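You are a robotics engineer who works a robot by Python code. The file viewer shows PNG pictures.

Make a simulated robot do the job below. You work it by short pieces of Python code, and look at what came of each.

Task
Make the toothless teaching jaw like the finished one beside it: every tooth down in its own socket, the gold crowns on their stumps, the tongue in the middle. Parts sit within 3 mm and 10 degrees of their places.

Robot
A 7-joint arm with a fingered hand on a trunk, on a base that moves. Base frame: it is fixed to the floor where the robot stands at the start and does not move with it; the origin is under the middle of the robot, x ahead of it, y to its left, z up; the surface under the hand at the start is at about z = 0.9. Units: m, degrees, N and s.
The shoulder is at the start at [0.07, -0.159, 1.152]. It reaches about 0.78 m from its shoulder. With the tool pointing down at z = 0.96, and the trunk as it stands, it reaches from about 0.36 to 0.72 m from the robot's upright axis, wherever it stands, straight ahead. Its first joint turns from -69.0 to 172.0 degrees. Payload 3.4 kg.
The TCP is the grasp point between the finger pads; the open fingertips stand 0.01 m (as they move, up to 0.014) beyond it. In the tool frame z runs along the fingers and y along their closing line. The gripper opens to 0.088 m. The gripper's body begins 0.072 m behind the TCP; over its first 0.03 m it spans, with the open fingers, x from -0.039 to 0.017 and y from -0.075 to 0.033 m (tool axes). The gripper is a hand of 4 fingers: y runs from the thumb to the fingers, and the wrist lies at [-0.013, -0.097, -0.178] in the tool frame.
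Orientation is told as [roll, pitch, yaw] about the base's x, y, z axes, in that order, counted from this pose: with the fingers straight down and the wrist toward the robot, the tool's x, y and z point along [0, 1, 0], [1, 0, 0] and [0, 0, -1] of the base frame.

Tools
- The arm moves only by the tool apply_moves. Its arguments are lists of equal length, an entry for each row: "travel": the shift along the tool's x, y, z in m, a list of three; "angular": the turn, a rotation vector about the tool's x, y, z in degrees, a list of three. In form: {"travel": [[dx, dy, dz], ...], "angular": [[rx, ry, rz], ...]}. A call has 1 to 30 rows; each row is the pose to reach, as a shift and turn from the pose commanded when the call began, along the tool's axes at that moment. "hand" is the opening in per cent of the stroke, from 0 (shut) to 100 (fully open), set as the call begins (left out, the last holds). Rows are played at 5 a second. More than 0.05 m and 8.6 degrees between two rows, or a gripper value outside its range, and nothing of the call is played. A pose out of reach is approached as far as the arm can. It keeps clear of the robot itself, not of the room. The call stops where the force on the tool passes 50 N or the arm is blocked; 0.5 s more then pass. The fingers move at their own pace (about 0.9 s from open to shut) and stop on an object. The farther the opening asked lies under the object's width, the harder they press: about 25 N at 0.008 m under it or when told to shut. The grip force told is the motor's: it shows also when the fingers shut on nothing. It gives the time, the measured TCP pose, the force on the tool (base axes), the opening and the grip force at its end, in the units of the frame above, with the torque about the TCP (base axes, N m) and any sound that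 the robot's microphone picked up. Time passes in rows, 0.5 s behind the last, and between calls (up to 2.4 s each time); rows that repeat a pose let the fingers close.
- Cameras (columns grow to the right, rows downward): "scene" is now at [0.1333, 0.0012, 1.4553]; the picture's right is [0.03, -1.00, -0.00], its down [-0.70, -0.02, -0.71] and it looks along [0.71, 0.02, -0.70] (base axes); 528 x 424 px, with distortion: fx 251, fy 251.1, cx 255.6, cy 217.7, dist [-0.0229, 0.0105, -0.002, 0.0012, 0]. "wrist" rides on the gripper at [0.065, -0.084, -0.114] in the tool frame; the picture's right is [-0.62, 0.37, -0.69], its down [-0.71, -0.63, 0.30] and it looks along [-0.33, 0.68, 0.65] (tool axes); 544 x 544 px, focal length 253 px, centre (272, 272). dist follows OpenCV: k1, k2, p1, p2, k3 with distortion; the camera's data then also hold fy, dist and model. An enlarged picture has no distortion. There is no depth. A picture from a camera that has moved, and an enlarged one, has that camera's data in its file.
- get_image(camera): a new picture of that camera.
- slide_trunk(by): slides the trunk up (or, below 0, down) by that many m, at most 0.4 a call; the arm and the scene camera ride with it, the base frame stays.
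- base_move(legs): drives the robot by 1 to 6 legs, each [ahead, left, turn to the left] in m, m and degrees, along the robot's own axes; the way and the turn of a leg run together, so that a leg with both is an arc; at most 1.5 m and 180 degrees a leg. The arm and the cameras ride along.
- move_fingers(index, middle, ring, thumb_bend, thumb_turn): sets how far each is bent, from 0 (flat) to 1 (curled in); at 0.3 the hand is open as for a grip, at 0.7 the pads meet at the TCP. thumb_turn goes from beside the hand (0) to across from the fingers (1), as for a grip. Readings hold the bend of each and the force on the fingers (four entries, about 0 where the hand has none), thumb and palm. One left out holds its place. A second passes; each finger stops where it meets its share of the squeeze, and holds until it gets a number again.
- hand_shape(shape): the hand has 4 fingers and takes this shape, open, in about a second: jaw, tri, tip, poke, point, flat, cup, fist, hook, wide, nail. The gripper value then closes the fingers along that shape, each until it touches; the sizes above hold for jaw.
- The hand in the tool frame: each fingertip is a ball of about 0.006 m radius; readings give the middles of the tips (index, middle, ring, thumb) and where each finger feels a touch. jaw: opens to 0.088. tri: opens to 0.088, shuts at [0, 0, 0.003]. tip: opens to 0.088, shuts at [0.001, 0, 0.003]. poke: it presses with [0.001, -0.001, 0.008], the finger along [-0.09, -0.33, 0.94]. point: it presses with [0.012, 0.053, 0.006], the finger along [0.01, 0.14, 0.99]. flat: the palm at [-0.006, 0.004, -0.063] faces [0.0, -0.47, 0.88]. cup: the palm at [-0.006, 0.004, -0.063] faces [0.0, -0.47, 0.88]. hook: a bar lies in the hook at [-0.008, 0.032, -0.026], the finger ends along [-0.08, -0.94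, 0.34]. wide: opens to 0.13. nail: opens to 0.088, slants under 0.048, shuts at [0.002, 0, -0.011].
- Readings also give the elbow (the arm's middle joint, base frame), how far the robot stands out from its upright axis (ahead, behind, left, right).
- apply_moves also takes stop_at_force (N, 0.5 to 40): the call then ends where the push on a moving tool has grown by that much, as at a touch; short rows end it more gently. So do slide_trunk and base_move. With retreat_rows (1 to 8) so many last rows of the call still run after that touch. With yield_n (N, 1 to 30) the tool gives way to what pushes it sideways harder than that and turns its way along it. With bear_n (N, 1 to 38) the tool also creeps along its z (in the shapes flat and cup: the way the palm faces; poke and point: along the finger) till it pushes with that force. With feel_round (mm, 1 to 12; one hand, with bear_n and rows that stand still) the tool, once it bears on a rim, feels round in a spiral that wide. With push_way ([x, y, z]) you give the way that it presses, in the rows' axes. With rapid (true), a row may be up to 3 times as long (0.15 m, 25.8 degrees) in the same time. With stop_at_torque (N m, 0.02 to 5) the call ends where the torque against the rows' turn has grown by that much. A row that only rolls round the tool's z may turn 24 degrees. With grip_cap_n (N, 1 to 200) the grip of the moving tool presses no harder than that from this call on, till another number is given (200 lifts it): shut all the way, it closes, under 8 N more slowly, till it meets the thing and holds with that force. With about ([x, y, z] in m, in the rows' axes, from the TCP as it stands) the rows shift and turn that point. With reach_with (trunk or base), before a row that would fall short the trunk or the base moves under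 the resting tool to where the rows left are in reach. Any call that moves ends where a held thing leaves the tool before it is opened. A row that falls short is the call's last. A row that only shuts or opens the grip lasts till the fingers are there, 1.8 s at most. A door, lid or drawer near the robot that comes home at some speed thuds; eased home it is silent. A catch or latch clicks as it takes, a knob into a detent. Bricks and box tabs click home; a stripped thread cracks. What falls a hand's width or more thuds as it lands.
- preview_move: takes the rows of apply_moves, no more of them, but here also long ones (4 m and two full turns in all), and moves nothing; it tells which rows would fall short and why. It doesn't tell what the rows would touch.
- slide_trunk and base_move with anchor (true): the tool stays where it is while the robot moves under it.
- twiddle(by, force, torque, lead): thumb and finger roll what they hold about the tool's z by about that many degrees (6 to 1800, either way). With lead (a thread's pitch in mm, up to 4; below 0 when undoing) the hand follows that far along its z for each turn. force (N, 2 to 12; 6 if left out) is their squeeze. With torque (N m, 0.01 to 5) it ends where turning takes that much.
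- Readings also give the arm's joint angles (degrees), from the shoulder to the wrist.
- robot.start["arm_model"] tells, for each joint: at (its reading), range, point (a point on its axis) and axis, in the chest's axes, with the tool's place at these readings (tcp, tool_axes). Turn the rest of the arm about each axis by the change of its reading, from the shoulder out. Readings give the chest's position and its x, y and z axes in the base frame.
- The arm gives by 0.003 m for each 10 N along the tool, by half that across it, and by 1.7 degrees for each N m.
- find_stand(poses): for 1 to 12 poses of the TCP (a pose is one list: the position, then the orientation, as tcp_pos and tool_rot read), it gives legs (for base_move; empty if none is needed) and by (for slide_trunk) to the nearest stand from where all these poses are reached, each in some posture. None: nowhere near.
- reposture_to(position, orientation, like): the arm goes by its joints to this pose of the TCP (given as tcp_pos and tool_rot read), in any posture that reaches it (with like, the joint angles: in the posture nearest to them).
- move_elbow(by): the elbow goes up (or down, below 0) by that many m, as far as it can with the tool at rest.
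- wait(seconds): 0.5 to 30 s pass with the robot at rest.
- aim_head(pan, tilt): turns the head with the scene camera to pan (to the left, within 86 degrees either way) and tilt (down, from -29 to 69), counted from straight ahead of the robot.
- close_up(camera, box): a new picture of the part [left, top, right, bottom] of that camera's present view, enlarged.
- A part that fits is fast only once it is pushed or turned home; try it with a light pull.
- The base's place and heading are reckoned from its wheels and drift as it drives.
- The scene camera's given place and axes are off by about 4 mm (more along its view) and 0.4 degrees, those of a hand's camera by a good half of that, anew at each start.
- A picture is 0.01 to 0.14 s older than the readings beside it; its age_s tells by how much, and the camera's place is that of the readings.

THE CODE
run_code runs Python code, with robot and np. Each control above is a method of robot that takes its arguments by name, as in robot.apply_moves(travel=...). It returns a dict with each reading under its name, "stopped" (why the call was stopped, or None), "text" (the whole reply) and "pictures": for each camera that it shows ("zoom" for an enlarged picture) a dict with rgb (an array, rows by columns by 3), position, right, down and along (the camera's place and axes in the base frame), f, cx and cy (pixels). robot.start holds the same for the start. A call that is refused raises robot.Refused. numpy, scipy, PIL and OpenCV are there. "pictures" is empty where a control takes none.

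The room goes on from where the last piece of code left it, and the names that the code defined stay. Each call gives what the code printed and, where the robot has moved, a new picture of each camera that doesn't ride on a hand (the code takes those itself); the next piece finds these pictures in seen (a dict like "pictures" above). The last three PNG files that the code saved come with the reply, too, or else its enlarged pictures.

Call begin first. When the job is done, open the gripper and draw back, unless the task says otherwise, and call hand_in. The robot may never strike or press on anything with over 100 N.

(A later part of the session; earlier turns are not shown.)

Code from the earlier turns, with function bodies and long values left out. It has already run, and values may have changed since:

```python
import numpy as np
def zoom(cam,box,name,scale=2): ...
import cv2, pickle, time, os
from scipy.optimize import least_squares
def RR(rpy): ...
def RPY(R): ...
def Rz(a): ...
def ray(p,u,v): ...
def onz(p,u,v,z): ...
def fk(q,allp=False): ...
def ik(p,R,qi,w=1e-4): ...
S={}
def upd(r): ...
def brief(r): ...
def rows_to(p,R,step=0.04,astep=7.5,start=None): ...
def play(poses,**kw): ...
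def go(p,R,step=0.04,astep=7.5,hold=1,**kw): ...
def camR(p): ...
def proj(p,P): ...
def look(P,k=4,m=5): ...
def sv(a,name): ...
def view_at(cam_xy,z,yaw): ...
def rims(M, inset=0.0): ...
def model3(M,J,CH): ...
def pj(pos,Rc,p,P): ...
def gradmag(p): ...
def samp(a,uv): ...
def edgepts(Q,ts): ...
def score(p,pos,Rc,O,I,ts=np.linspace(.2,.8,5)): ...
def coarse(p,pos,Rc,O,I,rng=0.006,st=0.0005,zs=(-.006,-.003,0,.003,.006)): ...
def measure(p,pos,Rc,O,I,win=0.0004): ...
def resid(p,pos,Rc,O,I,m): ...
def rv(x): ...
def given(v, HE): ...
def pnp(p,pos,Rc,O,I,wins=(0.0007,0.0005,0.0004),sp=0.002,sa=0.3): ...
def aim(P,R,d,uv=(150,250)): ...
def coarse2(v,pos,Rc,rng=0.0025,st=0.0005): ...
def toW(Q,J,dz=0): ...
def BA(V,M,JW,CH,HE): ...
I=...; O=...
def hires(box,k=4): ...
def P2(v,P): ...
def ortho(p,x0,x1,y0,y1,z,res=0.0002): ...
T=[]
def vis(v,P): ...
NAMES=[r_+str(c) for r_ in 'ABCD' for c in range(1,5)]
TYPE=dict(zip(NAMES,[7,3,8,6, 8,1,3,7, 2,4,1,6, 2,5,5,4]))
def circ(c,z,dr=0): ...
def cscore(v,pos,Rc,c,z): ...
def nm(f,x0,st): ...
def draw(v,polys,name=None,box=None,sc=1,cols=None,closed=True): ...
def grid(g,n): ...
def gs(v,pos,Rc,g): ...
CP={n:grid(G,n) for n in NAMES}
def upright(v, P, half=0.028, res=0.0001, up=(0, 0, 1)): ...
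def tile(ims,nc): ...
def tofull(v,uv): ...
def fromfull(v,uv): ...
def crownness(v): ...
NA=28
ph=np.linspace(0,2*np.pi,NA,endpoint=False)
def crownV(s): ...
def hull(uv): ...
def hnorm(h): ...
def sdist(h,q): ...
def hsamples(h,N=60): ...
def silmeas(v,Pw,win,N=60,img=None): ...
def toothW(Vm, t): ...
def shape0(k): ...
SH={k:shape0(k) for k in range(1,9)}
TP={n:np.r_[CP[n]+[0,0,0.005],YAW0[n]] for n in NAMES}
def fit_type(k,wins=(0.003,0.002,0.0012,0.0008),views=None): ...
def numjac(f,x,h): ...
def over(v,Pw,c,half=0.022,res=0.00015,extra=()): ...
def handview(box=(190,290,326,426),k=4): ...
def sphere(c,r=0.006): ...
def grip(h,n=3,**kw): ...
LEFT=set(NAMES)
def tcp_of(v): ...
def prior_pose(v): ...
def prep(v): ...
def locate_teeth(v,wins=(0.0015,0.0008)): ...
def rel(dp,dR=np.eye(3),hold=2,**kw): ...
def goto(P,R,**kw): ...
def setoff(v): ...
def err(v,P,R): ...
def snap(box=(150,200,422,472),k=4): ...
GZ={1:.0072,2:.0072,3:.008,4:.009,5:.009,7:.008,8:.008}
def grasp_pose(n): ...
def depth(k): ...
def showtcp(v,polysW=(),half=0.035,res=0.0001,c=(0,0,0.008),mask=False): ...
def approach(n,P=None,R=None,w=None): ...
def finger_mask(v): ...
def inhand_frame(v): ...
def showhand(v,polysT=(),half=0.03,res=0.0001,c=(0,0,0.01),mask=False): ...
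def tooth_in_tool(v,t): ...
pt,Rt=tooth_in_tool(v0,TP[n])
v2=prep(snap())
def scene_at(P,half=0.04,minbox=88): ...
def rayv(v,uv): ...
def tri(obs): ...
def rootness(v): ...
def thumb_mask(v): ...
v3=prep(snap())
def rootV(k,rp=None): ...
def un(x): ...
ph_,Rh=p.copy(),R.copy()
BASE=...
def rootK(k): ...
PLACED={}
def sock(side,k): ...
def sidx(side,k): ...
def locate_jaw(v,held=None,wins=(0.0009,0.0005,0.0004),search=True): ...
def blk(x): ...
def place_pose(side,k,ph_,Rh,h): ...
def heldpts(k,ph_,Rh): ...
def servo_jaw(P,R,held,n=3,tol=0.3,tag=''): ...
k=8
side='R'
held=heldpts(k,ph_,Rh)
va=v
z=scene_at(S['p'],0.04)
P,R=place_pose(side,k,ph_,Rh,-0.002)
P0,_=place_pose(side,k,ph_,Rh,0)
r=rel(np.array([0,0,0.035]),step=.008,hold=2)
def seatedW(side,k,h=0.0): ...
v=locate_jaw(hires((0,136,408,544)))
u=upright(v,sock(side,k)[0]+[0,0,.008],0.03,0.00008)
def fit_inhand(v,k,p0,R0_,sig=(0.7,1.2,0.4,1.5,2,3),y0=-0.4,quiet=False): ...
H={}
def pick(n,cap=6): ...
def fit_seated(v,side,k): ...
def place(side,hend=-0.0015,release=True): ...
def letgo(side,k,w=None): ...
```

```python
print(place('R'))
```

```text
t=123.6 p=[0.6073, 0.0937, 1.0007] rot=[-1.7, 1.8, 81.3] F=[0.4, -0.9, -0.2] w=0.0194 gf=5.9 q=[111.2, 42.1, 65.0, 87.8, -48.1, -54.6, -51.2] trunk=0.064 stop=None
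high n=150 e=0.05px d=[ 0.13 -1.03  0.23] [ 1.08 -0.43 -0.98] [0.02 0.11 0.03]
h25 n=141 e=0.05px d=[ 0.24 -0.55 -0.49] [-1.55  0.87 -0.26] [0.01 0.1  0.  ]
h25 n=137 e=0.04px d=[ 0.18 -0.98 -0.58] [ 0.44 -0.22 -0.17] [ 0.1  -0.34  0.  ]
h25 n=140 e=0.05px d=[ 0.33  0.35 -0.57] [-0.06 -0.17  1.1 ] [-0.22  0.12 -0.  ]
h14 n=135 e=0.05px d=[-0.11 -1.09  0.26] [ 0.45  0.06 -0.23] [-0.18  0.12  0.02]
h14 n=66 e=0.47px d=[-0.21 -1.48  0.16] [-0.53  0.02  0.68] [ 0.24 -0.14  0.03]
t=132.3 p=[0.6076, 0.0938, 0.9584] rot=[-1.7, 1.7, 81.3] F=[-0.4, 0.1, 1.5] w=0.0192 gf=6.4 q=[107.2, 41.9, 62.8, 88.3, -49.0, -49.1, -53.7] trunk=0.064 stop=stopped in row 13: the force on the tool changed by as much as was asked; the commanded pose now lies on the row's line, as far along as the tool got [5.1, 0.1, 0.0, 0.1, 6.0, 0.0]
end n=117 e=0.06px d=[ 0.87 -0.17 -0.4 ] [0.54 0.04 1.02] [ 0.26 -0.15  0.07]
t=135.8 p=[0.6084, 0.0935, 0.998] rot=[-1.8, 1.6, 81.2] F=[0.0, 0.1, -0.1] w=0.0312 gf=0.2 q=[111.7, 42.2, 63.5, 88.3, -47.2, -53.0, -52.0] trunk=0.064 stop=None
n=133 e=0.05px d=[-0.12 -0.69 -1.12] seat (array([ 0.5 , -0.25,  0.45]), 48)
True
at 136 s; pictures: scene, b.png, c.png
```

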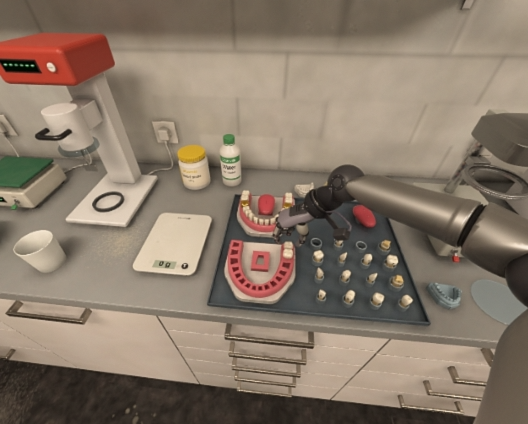

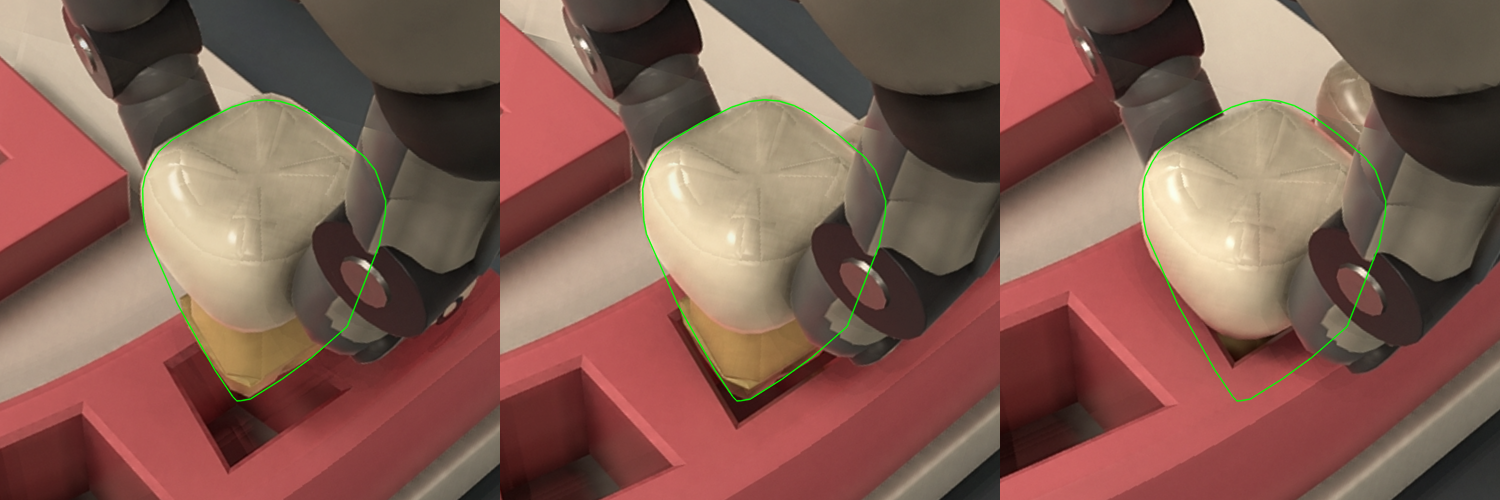

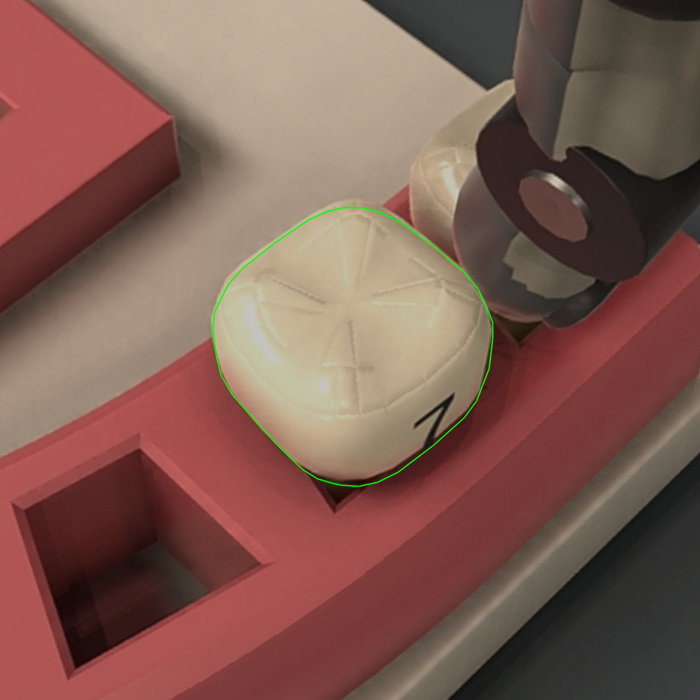

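```python
def stumpV(s):
    L,W1,W2,z0,z1,c,xc=s[:7]; sl=(W1-W2)/2/L; kk=np.sqrt(1+sl*sl); out=[]
    for z,i in ((z0,0),(z1-c,0),(z1,c)):
        l=L/2-i; w1=W1/2-i*(kk+sl); w2=W2/2-i*(kk-sl); out+=[[xc-l,w1,z],[xc-l,-w1,z],[xc+l,w2,z],[xc+l,-w2,z]]
    return np.array(out)/1000
def collarV(s):
    a,b,n,t,zb=s[7:12]; cx=np.sign(np.cos(ph))*np.abs(np.cos(ph))**(2/n); cy=np.sign(np.sin(ph))*np.abs(np.sin(ph))**(2/n)
    return np.concatenate([np.c_[a*cx,b*cy*(1-t*cx),np.full(NA,z)] for z in (zb,s[3])])/1000
S6=np.array([15,18,11,2,11,1.5,0, 10.5,10.5,3.2,.05,0.])
ns=['A4','C4']
x=np.r_[S6,0,0,TP['A4'][3],0,0,TP['C4'][3]]
def un(x): return x[:12],[np.r_[CP[n]+np.r_[x[12+3*i:14+3*i],5.8]/1000,x[14+3*i]] for i,n in enumerate(ns)]
for v in T: v['rn']=rootness(v)
for win in (.003,.002,.0012,.0008,.0006):
    s,tp=un(x); ms=[]
    for i in range(2):
        for v in T:
            Ws=toothW(stumpV(s),tp[i]); Wc=toothW(collarV(s),tp[i])
            q,ppm=silmeas(v,Ws,win,img=v['rn']); q2,_=silmeas(v,Wc,min(win,.0015))
            if len(q2): q2=q2[sdist(hull(P2(v,Ws)),q2)>.001*ppm]
            if len(q)>10 and len(q2)>3: ms.append((i,v,q,q2,ppm))
    def f(x):
        s,tp=un(x); o=[(s-S6)/[2,2,2,2,2,1,1,2,2,1,.1,1],x[[12,13,15,16]]/.15]
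        for i,v,q,q2,ppm in ms:
            o+=[sdist(hull(P2(v,toothW(stumpV(s),tp[i]))),q)/ppm*1000/.15,sdist(hull(P2(v,toothW(collarV(s),tp[i]))),q2)/ppm*1000/.15]
        return np.concatenate(o)
    r_=least_squares(f,x,loss='soft_l1',jac=lambda x:numjac(f,x,np.full(len(x),.005)),max_nfev=20); x=r_.x
print(x.round(2),np.median(np.abs(r_.fun))*.15); S6,tp=un(x)
for n,t in zip(ns,tp): TP[n]=t
sv(tile([over(T[j],toothW(stumpV(S6),TP[n]),TP[n][:3]+[0,0,.004],0.018,0.0001,extra=[toothW(collarV(S6),TP[n])]) for n in ns for j in (1,3,6,7)],4),'a.png')
```

```text
[ 15.09  17.15  11.08   3.65  15.34   2.29   0.11  10.51  11.01   3.02  -0.01   0.84  -0.08   0.09  54.38  -0.06   0.28 -16.53] 0.09214777277249925
at 136 s; pictures: a.png
```

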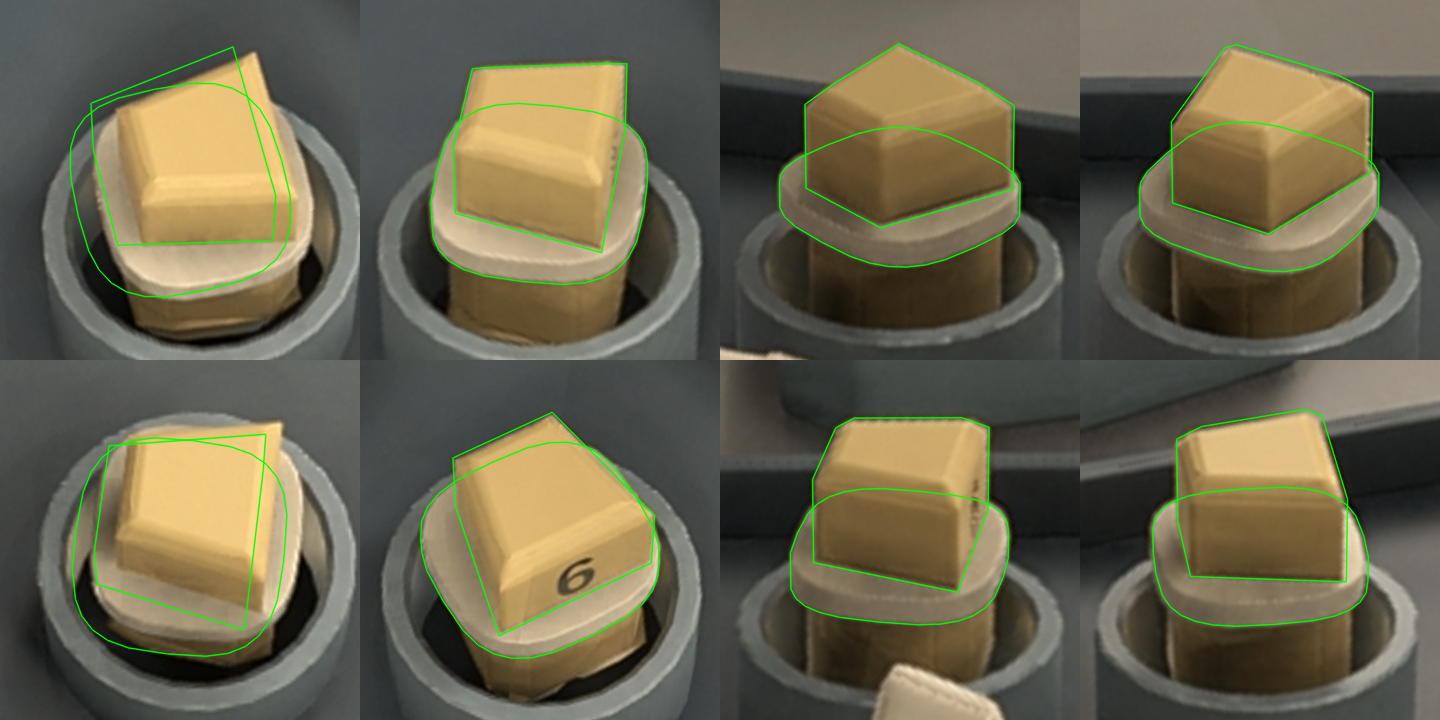

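```python
def realign(v,wins=(.003,.002,.001,.0007)):
    Ws=[toothW(crownV(SH[TYPE[n]]),TP[n]) for n in NAMES if TYPE[n]!=6]; p0=v['pos'].copy(); R0_=v['Rc'].copy(); x=np.zeros(6)
    for win in wins:
        ms=[(w,*silmeas(v,w,win)) for w in Ws]; ms=[m for m in ms if len(m[1])>8]
        def f(x):
            u=dict(v,pos=p0+x[:3]/1000,Rc=rv(x[3:]/1000)@R0_)
            return np.concatenate([sdist(hull(P2(u,w)),q)/ppm*1000/0.3 for w,q,ppm in ms]+[x[:3]/1.0,x[3:]/1.5])
        s=least_squares(f,x,loss='soft_l1',jac=lambda x:numjac(f,x,np.full(6,.01))); x=s.x
        v['pos']=p0+x[:3]/1000; v['Rc']=rv(x[3:]/1000)@R0_
    print(x.round(2),np.median(np.abs(s.fun))*.3)
for v in T: realign(v)
import io,contextlib
old={n:TP[n].copy() for n in NAMES}
with contextlib.redirect_stdout(io.StringIO()):
    for k in (1,2,3,4,5,7,8): fit_type(k,wins=(.0012,.0008,.0006))
x=np.r_[S6,0,0,TP['A4'][3],0,0,TP['C4'][3]]; ns=['A4','C4']
for win in (.0012,.0008,.0006):
    s,tp=un(x); ms=[]
    for i in range(2):
        for v in T:
            Ws=toothW(stumpV(s),tp[i]); Wc=toothW(collarV(s),tp[i])
            q,ppm=silmeas(v,Ws,win,img=v['rn']); q2,_=silmeas(v,Wc,min(win,.0015))
            if len(q2): q2=q2[sdist(hull(P2(v,Ws)),q2)>.001*ppm]
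            if len(q)>10 and len(q2)>3: ms.append((i,v,q,q2,ppm))
    r_=least_squares(f,x,loss='soft_l1',jac=lambda x:numjac(f,x,np.full(len(x),.005)),max_nfev=20); x=r_.x
print(x.round(2),np.median(np.abs(r_.fun))*.15); S6,tp=un(x)
for n,t in zip(ns,tp): TP[n]=t
for n in NAMES: print(n,TYPE[n],((TP[n]-old[n])*[1000,1000,1000,1]).round(2),TP[n])
BASE={k:(TP[[n for n in NAMES if TYPE[n]==k][0]][2]-CP[[n for n in NAMES if TYPE[n]==k][0]][2])-0.0058 for k in range(1,9)}; print(BASE)
```

```text
[-0.26  0.14  0.06 -0.51 -0.93  0.61] 0.06044132413920414
[ 1.58  0.81 -0.15  1.21 -1.3   1.96] 0.06695929637554753
[ 0.08  0.1   0.18 -0.36  0.32 -0.26] 0.06126752667824149
[ 0.1  -0.17 -0.03  0.74  0.34 -0.05] 0.06966609093744772
[-0.08 -0.16 -0.19  0.11 -0.61  0.3 ] 0.06600948465118085
[ 0.07 -0.45 -0.2   0.83  0.05  0.43] 0.07654788816220119
[-0.07 -0.45  0.3   1.84 -0.45  0.08] 0.08974829138132592
[-0.13 -0.01  0.92  1.71 -2.16 -0.78] 0.07019552159367118
[ 15.12  17.13  11.04   3.55  14.95   2.07   0.11  10.51  11.05   3.    -0.01   0.7   -0.04   0.1   54.67  -0.05   0.24 -16.58] 0.07857426108144734
A1 7 [-0.04 -0.12 -0.14  0.13] [ 0.6738  0.0044  0.9307 48.9478]
A2 3 [ 0.03  0.01 -0.15  1.26] [  0.6689  -0.0573   0.9313 -49.4684]
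A3 8 [-0.08  0.04 -0.09 -0.01] [ 0.6641 -0.1189  0.93   -9.1352]
A4 6 [0.04 0.01 0.   0.29] [ 0.6592 -0.1805  0.9313 54.6696]
B1 8 [-0.05  0.06 -0.09  0.18] [  0.6181   0.0087   0.9294 -65.3775]
B2 1 [ 0.04  0.03 -0.09 -0.02] [ 0.6133 -0.0529  0.9313 55.6416]
B3 3 [-0.02  0.05 -0.15  0.66] [ 0.6085 -0.1145  0.9317  1.3803]
B4 7 [-0.08  0.   -0.14  0.52] [  0.6036  -0.1761   0.9316 -11.3878]
C1 2 [-0.02 -0.05 -0.03 -0.36] [  0.5625   0.013    0.9307 -74.0051]
C2 4 [-0.05  0.06 -0.03  0.02] [  0.5577  -0.0485   0.9307 -60.0978]
C3 1 [ 0.04  0.04 -0.09 -0.16] [ 0.5528 -0.1102  0.9316 45.6112]
C4 6 [ 0.01 -0.04  0.   -0.05] [  0.5479  -0.1716   0.9314 -16.5804]
D1 2 [ 0.06 -0.04 -0.03  0.36] [  0.5069   0.0174   0.9307 -38.5115]
D2 5 [ 0.01 -0.02  0.2   0.11] [  0.5021  -0.0442   0.9305 -38.7338]
D3 5 [-0.01  0.03  0.2   0.49] [ 0.4971 -0.1057  0.9308 59.2588]
D4 4 [-0.03 -0.01 -0.03 -0.09] [ 0.4923 -0.1674  0.9313 19.9784]
{1: np.float64(0.0005738384579383748), 2: np.float64(0.00023292674559896587), 3: np.float64(0.0006020779178053381), 4: np.float64(-3.664163330005521e-05), 5: np.float64(-0.00031172676087395934), 6: np.float64(2.7755575615628914e-17), 7: np.float64(0.0002581013665437226), 8: np.float64(-0.001039735173234163)}
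at 136 s; pictures: none, as the robot has not moved
```

```python
GZ[6]=0.0095
def bodyV(k): return crownV(SH[k]) if k!=6 else np.concatenate([stumpV(S6),collarV(S6)])
def depth(k): return 2*SH[k][12:21].max()/1000 if k!=6 else 0.0151
def heldpts(k,ph_,Rh): return np.concatenate([bodyV(k),rootK(k)])@Rh.T+ph_
def seatedW(side,k,h=0.0006):
    c,Rs=sock(side,k); return (bodyV(k)+[0,0,h+BASE[k]])@Rs.T+c
def parts(k): # (vertices, kind, index of parts that hide it, sigma)
    if k!=6: return [(crownV(SH[k]),'cn',[],.4),(rootK(k),'rn',[0],.6)]
    return [(stumpV(S6),'rn',[],.3),(collarV(S6),'cn',[0],.4),(rootK(k),'rn',[0,1],.6)]
def fit_parts(h,prt,pose,x0,sig,wins=(0.003,0.002,0.0012,0.0008),imgs=None):
    x=np.array(x0,float).copy(); sig=np.array(sig,float)
    for win in wins:
        p,R=pose(x); ms=[]
        for Vv,kind,hid,sg in prt:
            q,ppm=silmeas(h,Vv@R.T+p,win,80,img=imgs[kind])
            for j in hid:
                if len(q): q=q[sdist(hull(P2(h,prt[j][0]@R.T+p)),q)>0.0008*ppm]
            if len(q): ms.append((Vv,q,ppm,sg))
        if not ms: return x,np.full(len(x),99.),99,[]
        def f(x):
            p,R=pose(x); o=np.concatenate([sdist(hull(P2(h,Vv@R.T+p)),q)/ppm*1000/sg for Vv,q,ppm,sg in ms]); return np.r_[o/(1+o*o)**.25,(x-x0)/sig]
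        s=least_squares(f,x,jac=lambda x:numjac(f,x,np.full(len(x),.02))); x=s.x
    return x,np.sqrt(np.diag(np.linalg.inv(s.jac.T@s.jac))),np.mean(np.abs(s.fun[:-len(x)]))*.4,[len(m[1]) for m in ms]
def fit_inhand(v,k,p0,R0_,sig=(0.7,1.2,0.4,1.5,2,3),y0=-0.3):
    crownness(v); h=inhand_frame(v); h['ok']=thumb_mask(v); v['ok']=h['ok']; c=np.array([0,0,0.002])
    def pose(x):
        dR=rv(np.radians(x[3:])); return c+dR@(p0-c)+x[:3]/1000,dR@R0_
    x,sd,e,n=fit_parts(h,parts(k),pose,np.array([0,y0,0,0,0,0.]),sig,imgs=dict(cn=v['cn'],rn=rootness(v)))
    print('inhand d',x.round(2),'sd',sd.round(2),'n',n,'e',round(e,2)); H['x']=x; H['e']=e; H['n']=n
    return pose(x)
def locate_teeth(v,wins=(0.002,0.001,0.0007)):
    p0,R0_=prior_pose(v); v['pos'],v['Rc']=p0.copy(),R0_.copy(); prep(v); x=np.zeros(6); Hh,W=v['rgb'].shape[:2]; rn=rootness(v)
    Ws=[(toothW(crownV(SH[TYPE[n]]),TP[n]),None) if TYPE[n]!=6 else (toothW(stumpV(S6),TP[n]),rn) for n in sorted(LEFT)]
    Ws=[w for w in Ws if (lambda c:0<c[0]<W and 0<c[1]<Hh)(P2(v,w[0].mean(0)))]
    n=0;e=0
    for win in wins:
        ms=[(w,*silmeas(v,w,win,img=im)) for w,im in Ws]; ms=[m for m in ms if len(m[1])>8]
        if not ms: break
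        def f(x):
            u=dict(v,pos=p0+x[:3]/1000,Rc=rv(x[3:]/1000)@R0_)
            o=np.concatenate([sdist(hull(P2(u,w)),q)/ppm*1000/0.3 for w,q,ppm in ms]); return np.r_[o/(1+o*o)**.25,x[:3]/0.35,x[3:]/1.0]
        s=least_squares(f,x,jac=lambda x:numjac(f,x,np.full(6,.01))); x=s.x
        v['pos']=p0+x[:3]/1000; v['Rc']=rv(x[3:]/1000)@R0_; n=len(s.fun)-6; e=np.median(np.abs(s.fun[:-6]))*.3
    v['info']=f'n={n} e={e:.2f} d={x[:3].round(2)}'
    return v
def locate_jaw(v,held=None):
    p0,R0_=prior_pose(v); p0=p0+JOFF; v['pos'],v['Rc']=p0.copy(),R0_.copy()
    ok=finger_mask(v); h=inhand_frame(v)
    if held is not None: cv2.fillPoly(ok,[hull(P2(h,held)).astype(np.int32)],0)
    for key,W in PLACED.items(): cv2.fillPoly(ok,[hull(P2(v,W)).astype(np.int32)],0)
    ok=cv2.erode(ok,np.ones((21,21))); v['ok']=ok
    free=[i for i in range(16) if i not in [sidx(*kk) for kk in PLACED if kk[0] in 'LR']]
    O2=O[free]; I2=I[free]; res=[]
    if free:
        cand=[]
        for dz in (-.0008,0,.0008):
            for dx in np.arange(-.0015,.00151,.0003):
                for dy in np.arange(-.0015,.00151,.0003):
                    cand.append((score(v,p0+[dx,dy,dz],R0_,O2,I2)-0.1*(dx*dx+dy*dy+dz*dz)/1e-6,dx,dy,dz))
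        cand.sort(reverse=True)
        for c in cand[:6]+[(0,0,0,0)]:
            x=np.r_[np.array(c[1:])*1000,0,0,0]; n=0
            for win in (.0006,.0005,.0004):
                m=measure(v,p0+x[:3]/1000,rv(x[3:]/1000)@R0_,O2,I2,win)
                if len(m): m=m[samp(ok,m[:,3:5])>.99]
                if len(m)<4: n=0; break
                def f(x):
                    o=resid(v,p0+x[:3]/1000,rv(x[3:]/1000)@R0_,O2,I2,m)/0.4; return np.r_[o/(1+o*o)**.4,x[:3]/0.45,x[3:]/1.2]
                s=least_squares(f,x,jac=lambda x:numjac(f,x,np.full(6,.01))); x=s.x; n=len(m)
            if n:
                o=np.abs(resid(v,p0+x[:3]/1000,rv(x[3:]/1000)@R0_,O2,I2,m)); res.append(((o<0.35).sum()-0.5*np.sum((x[:3]/.45)**2),np.median(o),n,x))
                if np.median(o)<0.12 and n>40: break
    if res: _,e,n,x=max(res,key=lambda a:a[0])
    else: e,n,x=0,0,np.zeros(6)
    v['pos']=p0+x[:3]/1000; v['Rc']=rv(x[3:]/1000)@R0_; v['info']=f'n={n} e={e:.2f}px d={(x[:3]+JOFF*1000).round(2)}'
    return v
JOFF=np.array([0.0002,-0.0003,-0.0001])
def pick(n,cap=6):
    k=TYPE[n]; v0=approach(n)
    if S['r']['stopped']: raise RuntimeError('stopped on approach')
    pt,Rt=tooth_in_tool(v0,TP[n])
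    r=grip(0,6,grip_cap_n=cap); print('grip',r['grip_width'],r['finger forces'],r.get('touch'),r['fingertips'][0],r['fingertips'][3])
    r=rel(np.array([0,0,0.045]),step=0.006,hold=2); print(brief(r)); LEFT.discard(n)
    v2=snap(); p,R=fit_inhand(v2,k,pt,Rt)
    H.update(name=n,k=k,p=p,R=R,v0=v0,v2=v2,pt=pt,Rt=Rt,held=heldpts(k,p,R))
    sv(tile([showhand(v0,[q[0]@Rt.T+pt for q in parts(k)[:-1]],half=.027,res=.00008),showhand(v2,[q[0]@R.T+p for q in parts(k)],half=.027,res=.00008)],2),'a.png')
pick('A4')
```

```text
hover n=74 e=0.11 d=[ 1.21  0.14 -0.24] [ 0.7404  1.5275 -1.6642] [-0.1313 -0.0304  0.1329]
at n=67 e=0.12 d=[0.94 0.4  0.47] [ 0.8533 -0.0814  1.013 ] [-0.1164 -0.1052  0.1992]
at n=63 e=0.15 d=[0.37 0.45 0.22] [-0.4396 -0.4519 -0.209 ] [-0.0373  0.0719 -0.3955]
at n=66 e=0.12 d=[0.64 0.43 0.34] [0.1258 0.7012 0.7177] [0.5605 0.1044 0.1526]
t=143.0 p=[0.6599, -0.1798, 0.944] rot=[0.3, -0.3, 54.8] F=[-0.5, 0.7, 0.5] w=0.026 gf=0.0 q=[99.8, 55.5, 63.2, 53.3, -38.0, -63.2, -72.1] trunk=0.064 stop=None
grip 0.0108 [5.1, 0.0, 0.0, 0.0, 5.1, 0.0] [[0.0003, 0.0088, 0.003], None, None, [-0.0004, -0.0073, 0.0025]] [0.0012, 0.0125, 0.003] [0.0, -0.011, 0.0011]
t=147.5 p=[0.6591, -0.1803, 0.9896] rot=[0.3, -0.3, 54.8] F=[0.4, 0.0, -0.2] w=0.0112 gf=6.0 q=[106.2, 55.6, 62.2, 53.6, -39.5, -67.6, -68.6] trunk=0.064 stop=None
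inhand d [ 0.42  3.22 -0.23  3.94  3.   -0.25] sd [0.15 0.22 0.31 0.39 0.44 0.63] n [46, 32, 41] e 0.13
at 147 s; pictures: scene, a.png
```

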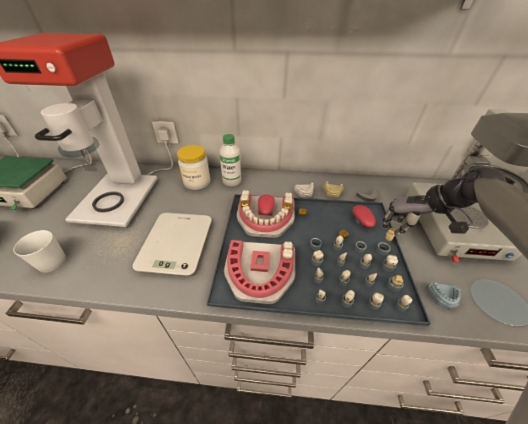

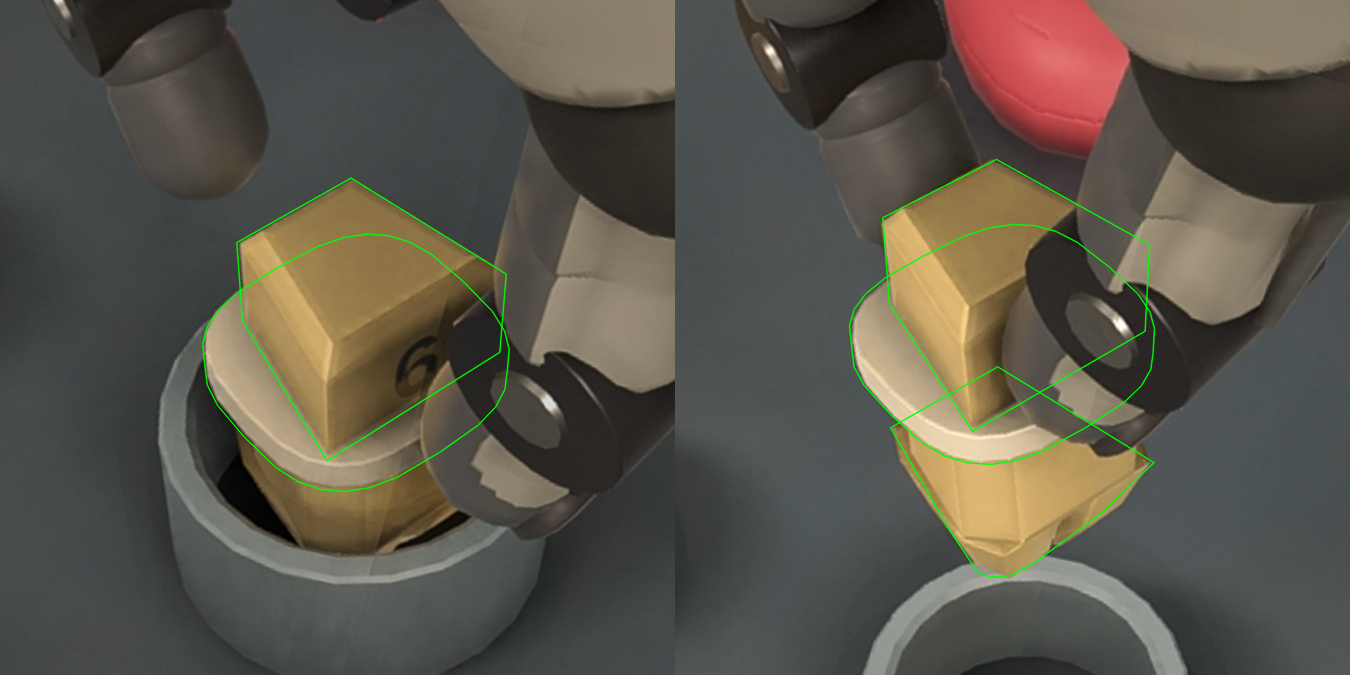

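```python
print(place('R'))
```

```text
t=151.6 p=[0.5786, 0.0946, 1.0046] rot=[-2.9, -4.1, 72.6] F=[-0.2, 0.4, -1.0] w=0.0103 gf=5.7 q=[117.4, 50.8, 59.6, 103.6, -53.3, -41.4, -38.5] trunk=0.064 stop=None
high n=122 e=0.07px d=[-0.66 -0.19 -0.04] [-1.7  -0.61  0.74] [-0.12 -0.19 -0.28]
h25 n=114 e=0.07px d=[ 0.31 -0.54 -0.87] [ 0.04  0.03 -0.82] [-0.04 -0.19  0.15]
h14 n=117 e=0.06px d=[ 0.42  0.63 -0.85] [ 0.44 -0.7   0.2 ] [0.01 0.36 0.17]
h14 n=114 e=0.07px d=[0.54 0.   0.34] [ 0.02  0.15 -0.04] [ 0.1  -0.09 -0.33]
t=158.6 p=[0.5799, 0.0955, 0.9586] rot=[-2.7, -3.8, 72.9] F=[-1.6, 2.1, 0.4] w=0.0126 gf=6.3 q=[111.7, 50.0, 58.3, 102.7, -54.9, -36.8, -41.3] trunk=0.065 stop=stopped in row 13: the force on the tool changed by as much as was asked; the commanded pose now lies on the row's line, as far along as the tool got [6.2, 0.0, 0.0, 0.0, 5.4, 0.0]
end n=112 e=0.07px d=[ 0.14 -0.96 -0.24] [ 0.01 -0.52  0.59] [-0.15  0.02  0.04]
t=162.3 p=[0.5807, 0.0959, 0.9981] rot=[-2.7, -3.9, 72.8] F=[-0.2, 0.4, -0.1] w=0.0234 gf=0.0 q=[116.5, 50.4, 59.4, 102.8, -52.7, -41.2, -39.7] trunk=0.065 stop=None
n=111 e=0.05px d=[-0.25 -1.15  0.28] seat 
True
at 162 s; pictures: scene, b.png, c.png
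```

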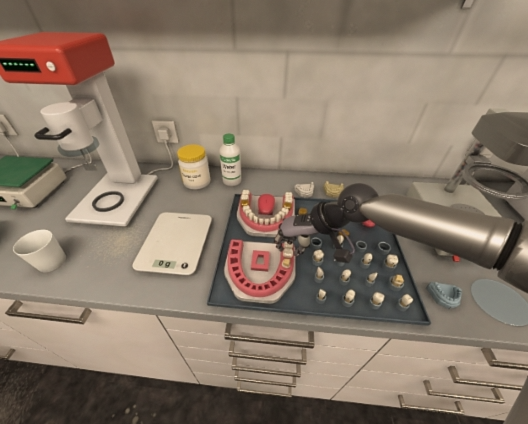

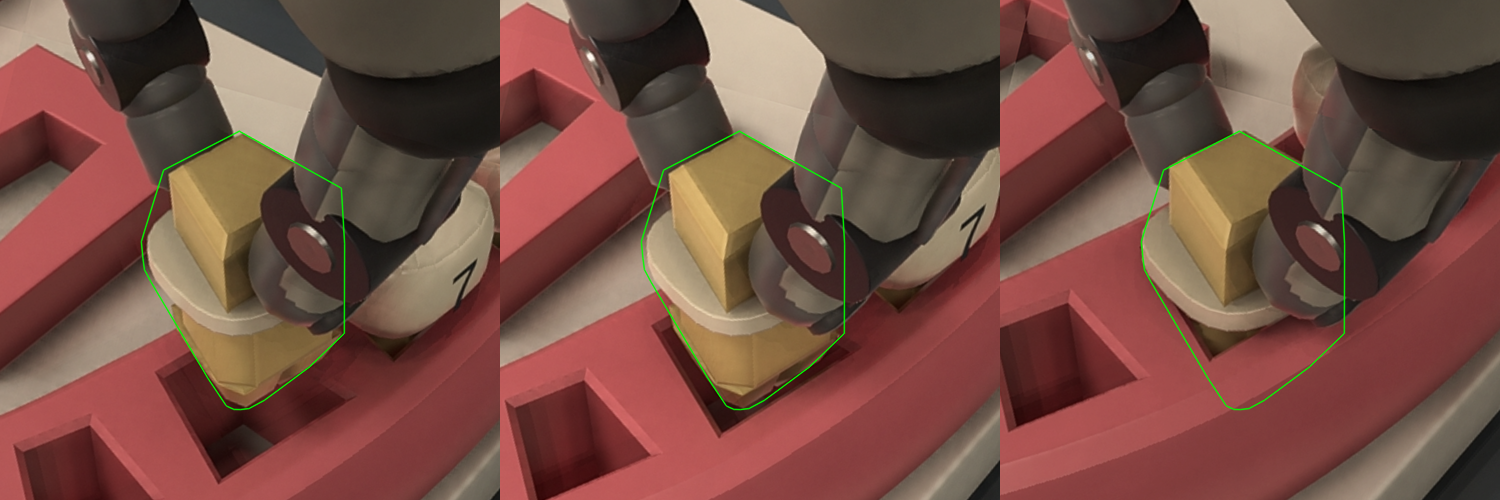

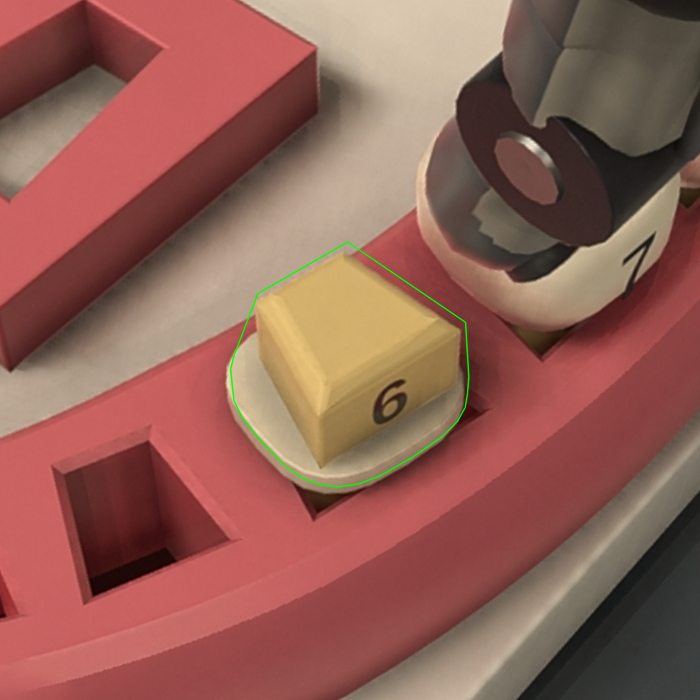

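```python
PIN=np.array([0.0003,-0.0009,0.0023])
pick('D3')
```

```text
hover n=303 e=0.10 d=[1.62 0.37 0.19] [ 0.5018  0.8429 -1.8136] [ 0.0206 -0.2128  0.2194]
at n=304 e=0.11 d=[ 1.41 -0.2   0.03] [ 1.1433 -1.3439  1.4782] [ 0.0328 -0.0708 -0.3402]
at n=261 e=0.13 d=[ 0.92 -0.69  0.38] [ 0.0291  0.8009 -0.2264] [0.0328 0.4194 0.1189]
at n=266 e=0.12 d=[ 1.7  -0.08  0.34] [-0.5601 -0.1529  0.1538] [ 0.1266 -0.138   0.1539]
t=169.9 p=[0.4965, -0.1055, 0.9416] rot=[-0.1, -0.2, 59.5] F=[0.6, 0.4, 1.2] w=0.0325 gf=0.1 q=[126.7, 90.4, 47.4, 112.2, -66.4, -56.5, -46.5] trunk=0.065 stop=None
grip 0.0173 [5.8, 0.0, 0.0, 0.0, 5.8, 0.0] [[0.0007, 0.0103, 0.0036], None, None, [0.0, -0.0112, 0.0022]] [-0.0004, 0.0134, 0.003] [-0.0002, -0.0149, 0.0016]
t=174.2 p=[0.4985, -0.105, 0.9873] rot=[-0.1, -0.2, 59.5] F=[0.3, 0.4, -0.6] w=0.0173 gf=6.0 q=[131.0, 90.3, 51.5, 112.3, -65.1, -63.5, -42.6] trunk=0.065 stop=None
inhand d [-0.05  0.14  0.07  0.09 -0.7  -0.83] sd [0.19 0.29 0.34 0.41 0.38 1.32] n [49, 40] e 0.08
at 174 s; pictures: scene, a.png
```

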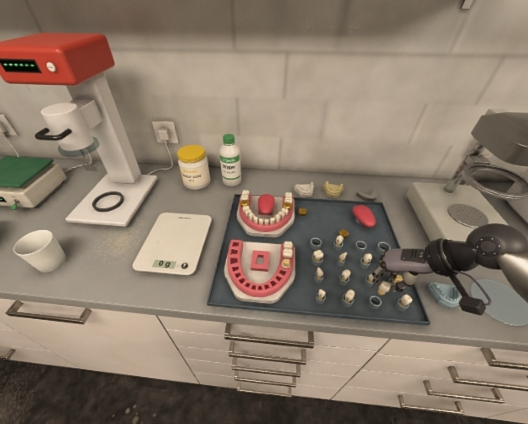

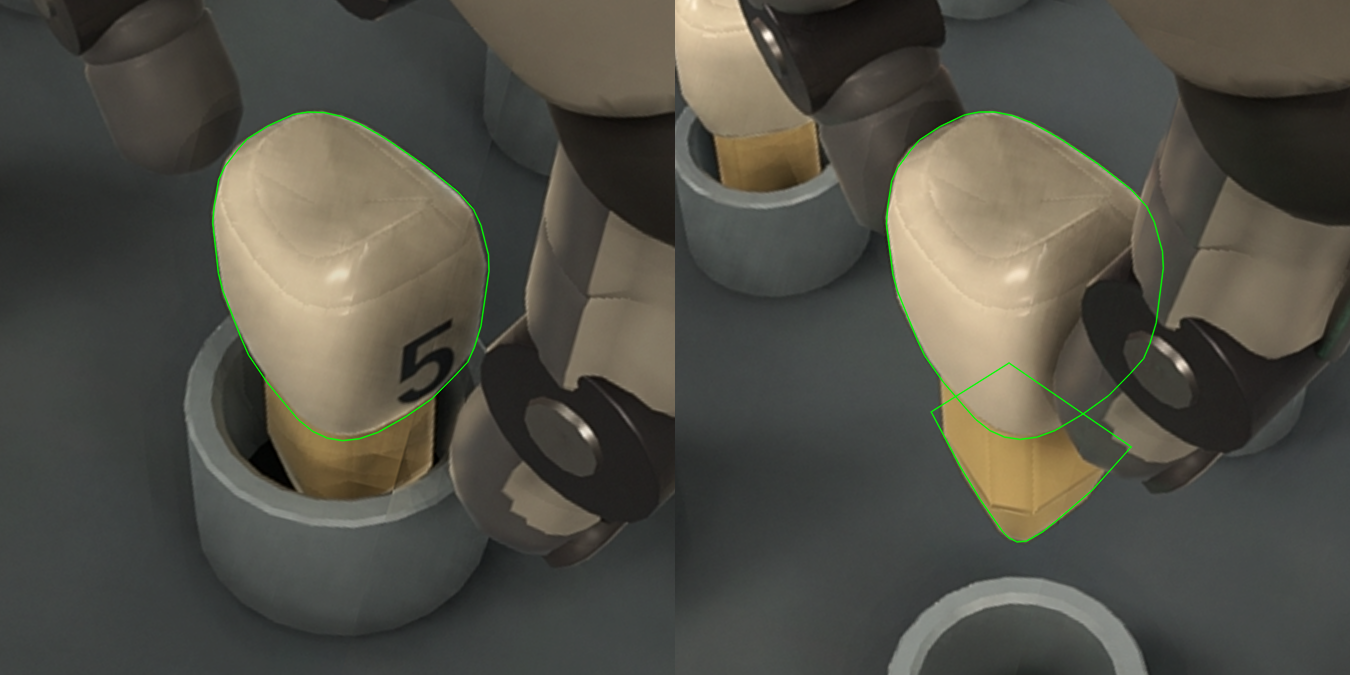

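```python
print(place('R'))
```

```text
t=178.1 p=[0.5554, 0.1069, 1.0035] rot=[0.5, 0.1, 61.2] F=[-0.3, 0.5, 0.4] w=0.0155 gf=6.2 q=[122.9, 49.6, 55.7, 110.6, -64.3, -39.4, -13.5] trunk=0.065 stop=None
high n=128 e=0.05px d=[ 1.   -0.41 -0.53] [-0.77 -1.25 -0.02] [-0.01 -0.04 -0.29]
h25 n=118 e=0.06px d=[-0.56 -0.52 -0.29] [ 0.53 -0.36 -0.3 ] [-0.4   0.08  0.18]
h25 n=117 e=0.06px d=[ 0.   -0.07 -0.6 ] [-0.33  0.81 -0.5 ] [0.15 0.15 0.19]
h25 n=117 e=0.07px d=[-0.17 -0.69 -0.74] [ 0.34  0.82 -0.19] [ 0.21 -0.33 -0.3 ]
h14 n=111 e=0.06px d=[-0.08 -0.7   0.29] [-0.15 -0.3   0.22] [-0.2   0.2   0.18]
t=186.8 p=[0.5565, 0.1063, 0.9587] rot=[0.3, -0.1, 61.2] F=[0.4, -0.3, 0.3] w=0.0162 gf=5.7 q=[117.4, 48.8, 53.7, 110.7, -69.6, -33.8, -12.5] trunk=0.065 stop=stopped in row 13: the force on the tool changed by as much as was asked; the commanded pose now lies on the row's line, as far along as the tool got [6.3, 0.0, 0.1, 0.0, 5.9, 0.0]
end n=111 e=0.08px d=[-0.34 -0.51 -0.27] [ 0.21 -0.29  1.11] [ 0.04 -0.13 -0.2 ]
t=190.2 p=[0.5575, 0.107, 0.9976] rot=[0.4, 0.1, 61.3] F=[-0.5, 0.2, -0.2] w=0.0287 gf=0.0 q=[121.8, 49.5, 55.8, 110.7, -65.3, -38.7, -13.2] trunk=0.065 stop=None
n=112 e=0.07px d=[-1.07 -0.18 -0.32] seat (array([ 0.13, -0.65,  0.22]), 47)
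True
at 190 s; pictures: scene, b.png, c.png
```

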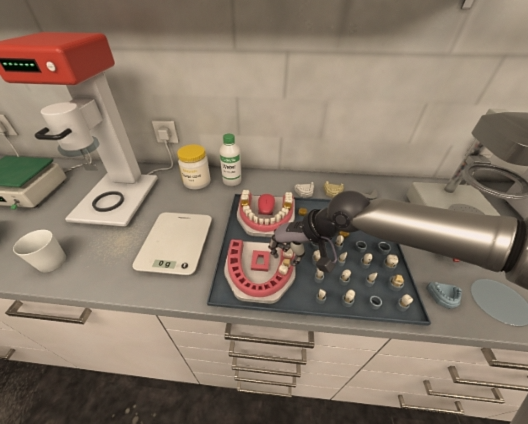

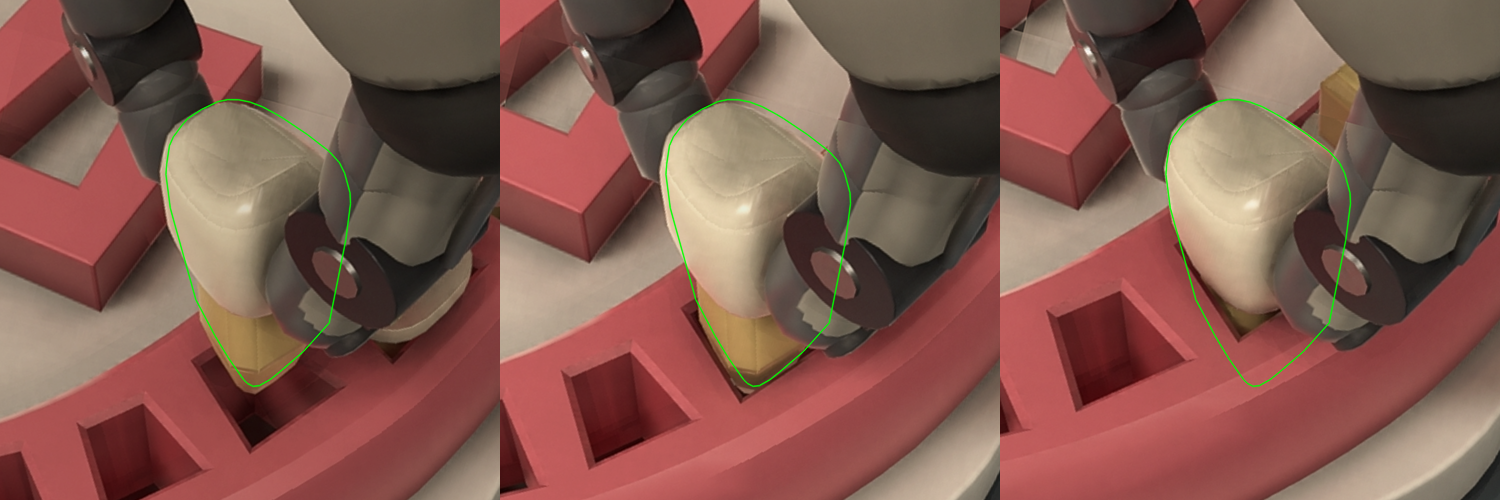

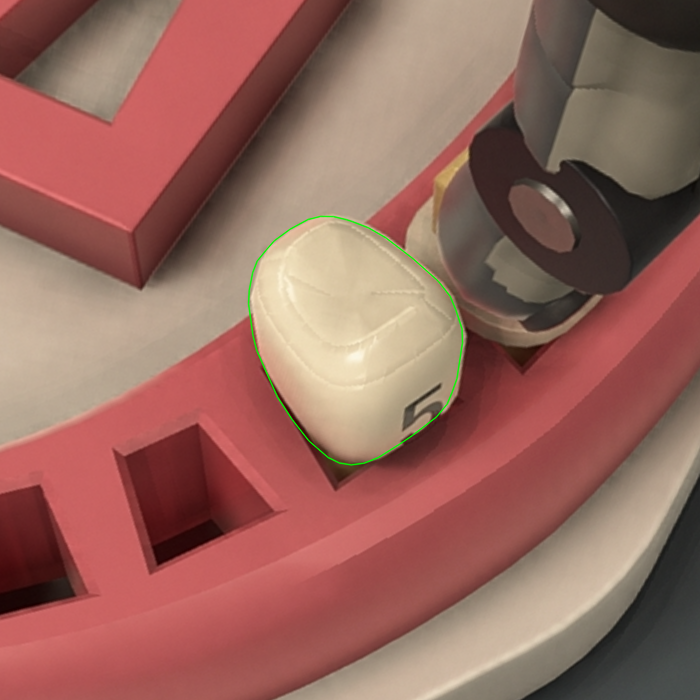

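```python
def refit(v,k):
    vv=dict(v); vv.pop('cn',None); crownness(vv); h=inhand_frame(vv); h['ok']=thumb_mask(vv); c=np.array([0,0,0.002]); p0,R0_=H['p'],H['R']
    def pose(x):
        dR=rv(np.radians(x[3:])); return c+dR@(p0-c)+x[:3]/1000,dR@R0_
    x,sd,e,n=fit_parts(h,parts(k),pose,np.zeros(6),(0.7,0.7,0.25,1.0,1.5,2),wins=(.0018,.0012,.0008),imgs=dict(cn=vv['cn'],rn=rootness(vv)))
    print('refit d',x.round(2),'n',n,'e',round(e,2))
    if e<0.2 and sum(n)>35:
        H['p'],H['R']=pose(x); H['held']=heldpts(k,H['p'],H['R'])
def showheld(v,**kw): return showhand(v,[q[0]@H['R'].T+H['p'] for q in parts(H['k'])],**kw)
def place(side,hend=-0.0012,release=True):
    k=H['k']; pp=lambda h:place_pose(side,k,H['p'],H['R'],h)
    P,R=pp(0.030)
    r=goto([*S['p'][:2],1.03],S['R'],hold=0)
    r=goto([P[0],P[1],1.03],R,hold=0); r=goto(P+[0,0,.016],R,step=.015,hold=3); print(brief(r))
    v=servo_jaw(P+[0,0,.016],R,H['held'],n=1,tag='high'); refit(v,k)
    P,R=pp(0.026)
    r=goto(P,R,step=.006,hold=2,stop_at_force=3)
    if r['stopped']: print('STOP',r['text']); return False
    v=servo_jaw(P,R,H['held'],tag='h26',tol=.5,n=2); refit(v,k); ims=[showheld(v,half=.03,res=.00012)]
    P,R=pp(0.0145)
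    r=goto(P,R,step=.003,hold=2,stop_at_force=3)
    v=servo_jaw(P,R,H['held'],n=1 if r['stopped'] else 2,tag='h14',tol=.5); ims.append(showheld(v,half=.03,res=.00012))
    sv(tile(ims,2),'b.png')
    if r['stopped']: print('STOP',r['text']); return False
    P,R=pp(hend)
    r=goto(P,R,step=.0015,hold=2,stop_at_force=2.5); print(brief(r)[:110],r['stopped'] and r['stopped'][:20],r['finger forces'])
    v=locate_jaw(hires((0,136,408,544)),H['held']); P0,_=pp(0); e,a=err(v,P0,R); print('end',v['info'],e.round(2),a.round(2)); setoff(v)
    ims.append(showheld(v,half=.03,res=.00012)); sv(tile(ims,3),'b.png')
    if e[2]>2.5: print('NOT DOWN'); return False
    if release: letgo(side,k)
    return True
pick('D4',cap=5)
```

```text
hover n=174 e=0.09 d=[ 1.07 -0.56  0.01] [ 3.831  -0.3376 -0.7283] [-0.1871 -0.1255 -0.2519]
at n=120 e=0.12 d=[ 1.53 -0.46  0.  ] [-0.8704  1.3563  0.903 ] [-0.0745 -0.0275  0.2151]
at n=120 e=0.07 d=[ 0.68 -0.02  0.09] [0.375  0.3805 0.0927] [ 0.0203 -0.029  -0.2012]
at n=129 e=0.08 d=[1.15 0.05 0.3 ] [-0.7512 -0.7212  0.5446] [ 0.0003 -0.0746  0.2955]
t=198.1 p=[0.4905, -0.1684, 0.9429] rot=[0.0, 0.0, 20.3] F=[-0.1, 0.4, -0.5] w=0.0294 gf=0.0 q=[138.5, 108.7, 44.2, 120.2, -99.0, -60.9, -4.1] trunk=0.065 stop=None
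grip 0.0111 [5.6, 0.1, 0.0, 0.0, 4.8, 0.0] [[0.0007, 0.0068, 0.005], None, None, [0.0001, -0.0109, 0.0023]] [0.0006, 0.0106, 0.0041] [-0.0004, -0.0148, 0.0021]
t=202.5 p=[0.4909, -0.1676, 0.9881] rot=[0.1, 0.0, 20.3] F=[-0.7, 0.3, -0.1] w=0.0111 gf=4.8 q=[140.5, 106.9, 50.3, 120.5, -94.9, -67.7, -2.8] trunk=0.065 stop=None
inhand d [ 0.26 -1.96  0.37 -2.18 -1.85 -0.62] sd [0.2  0.29 0.35 0.38 0.36 1.49] n [44, 45] e 0.09
at 202 s; pictures: scene, a.png
```

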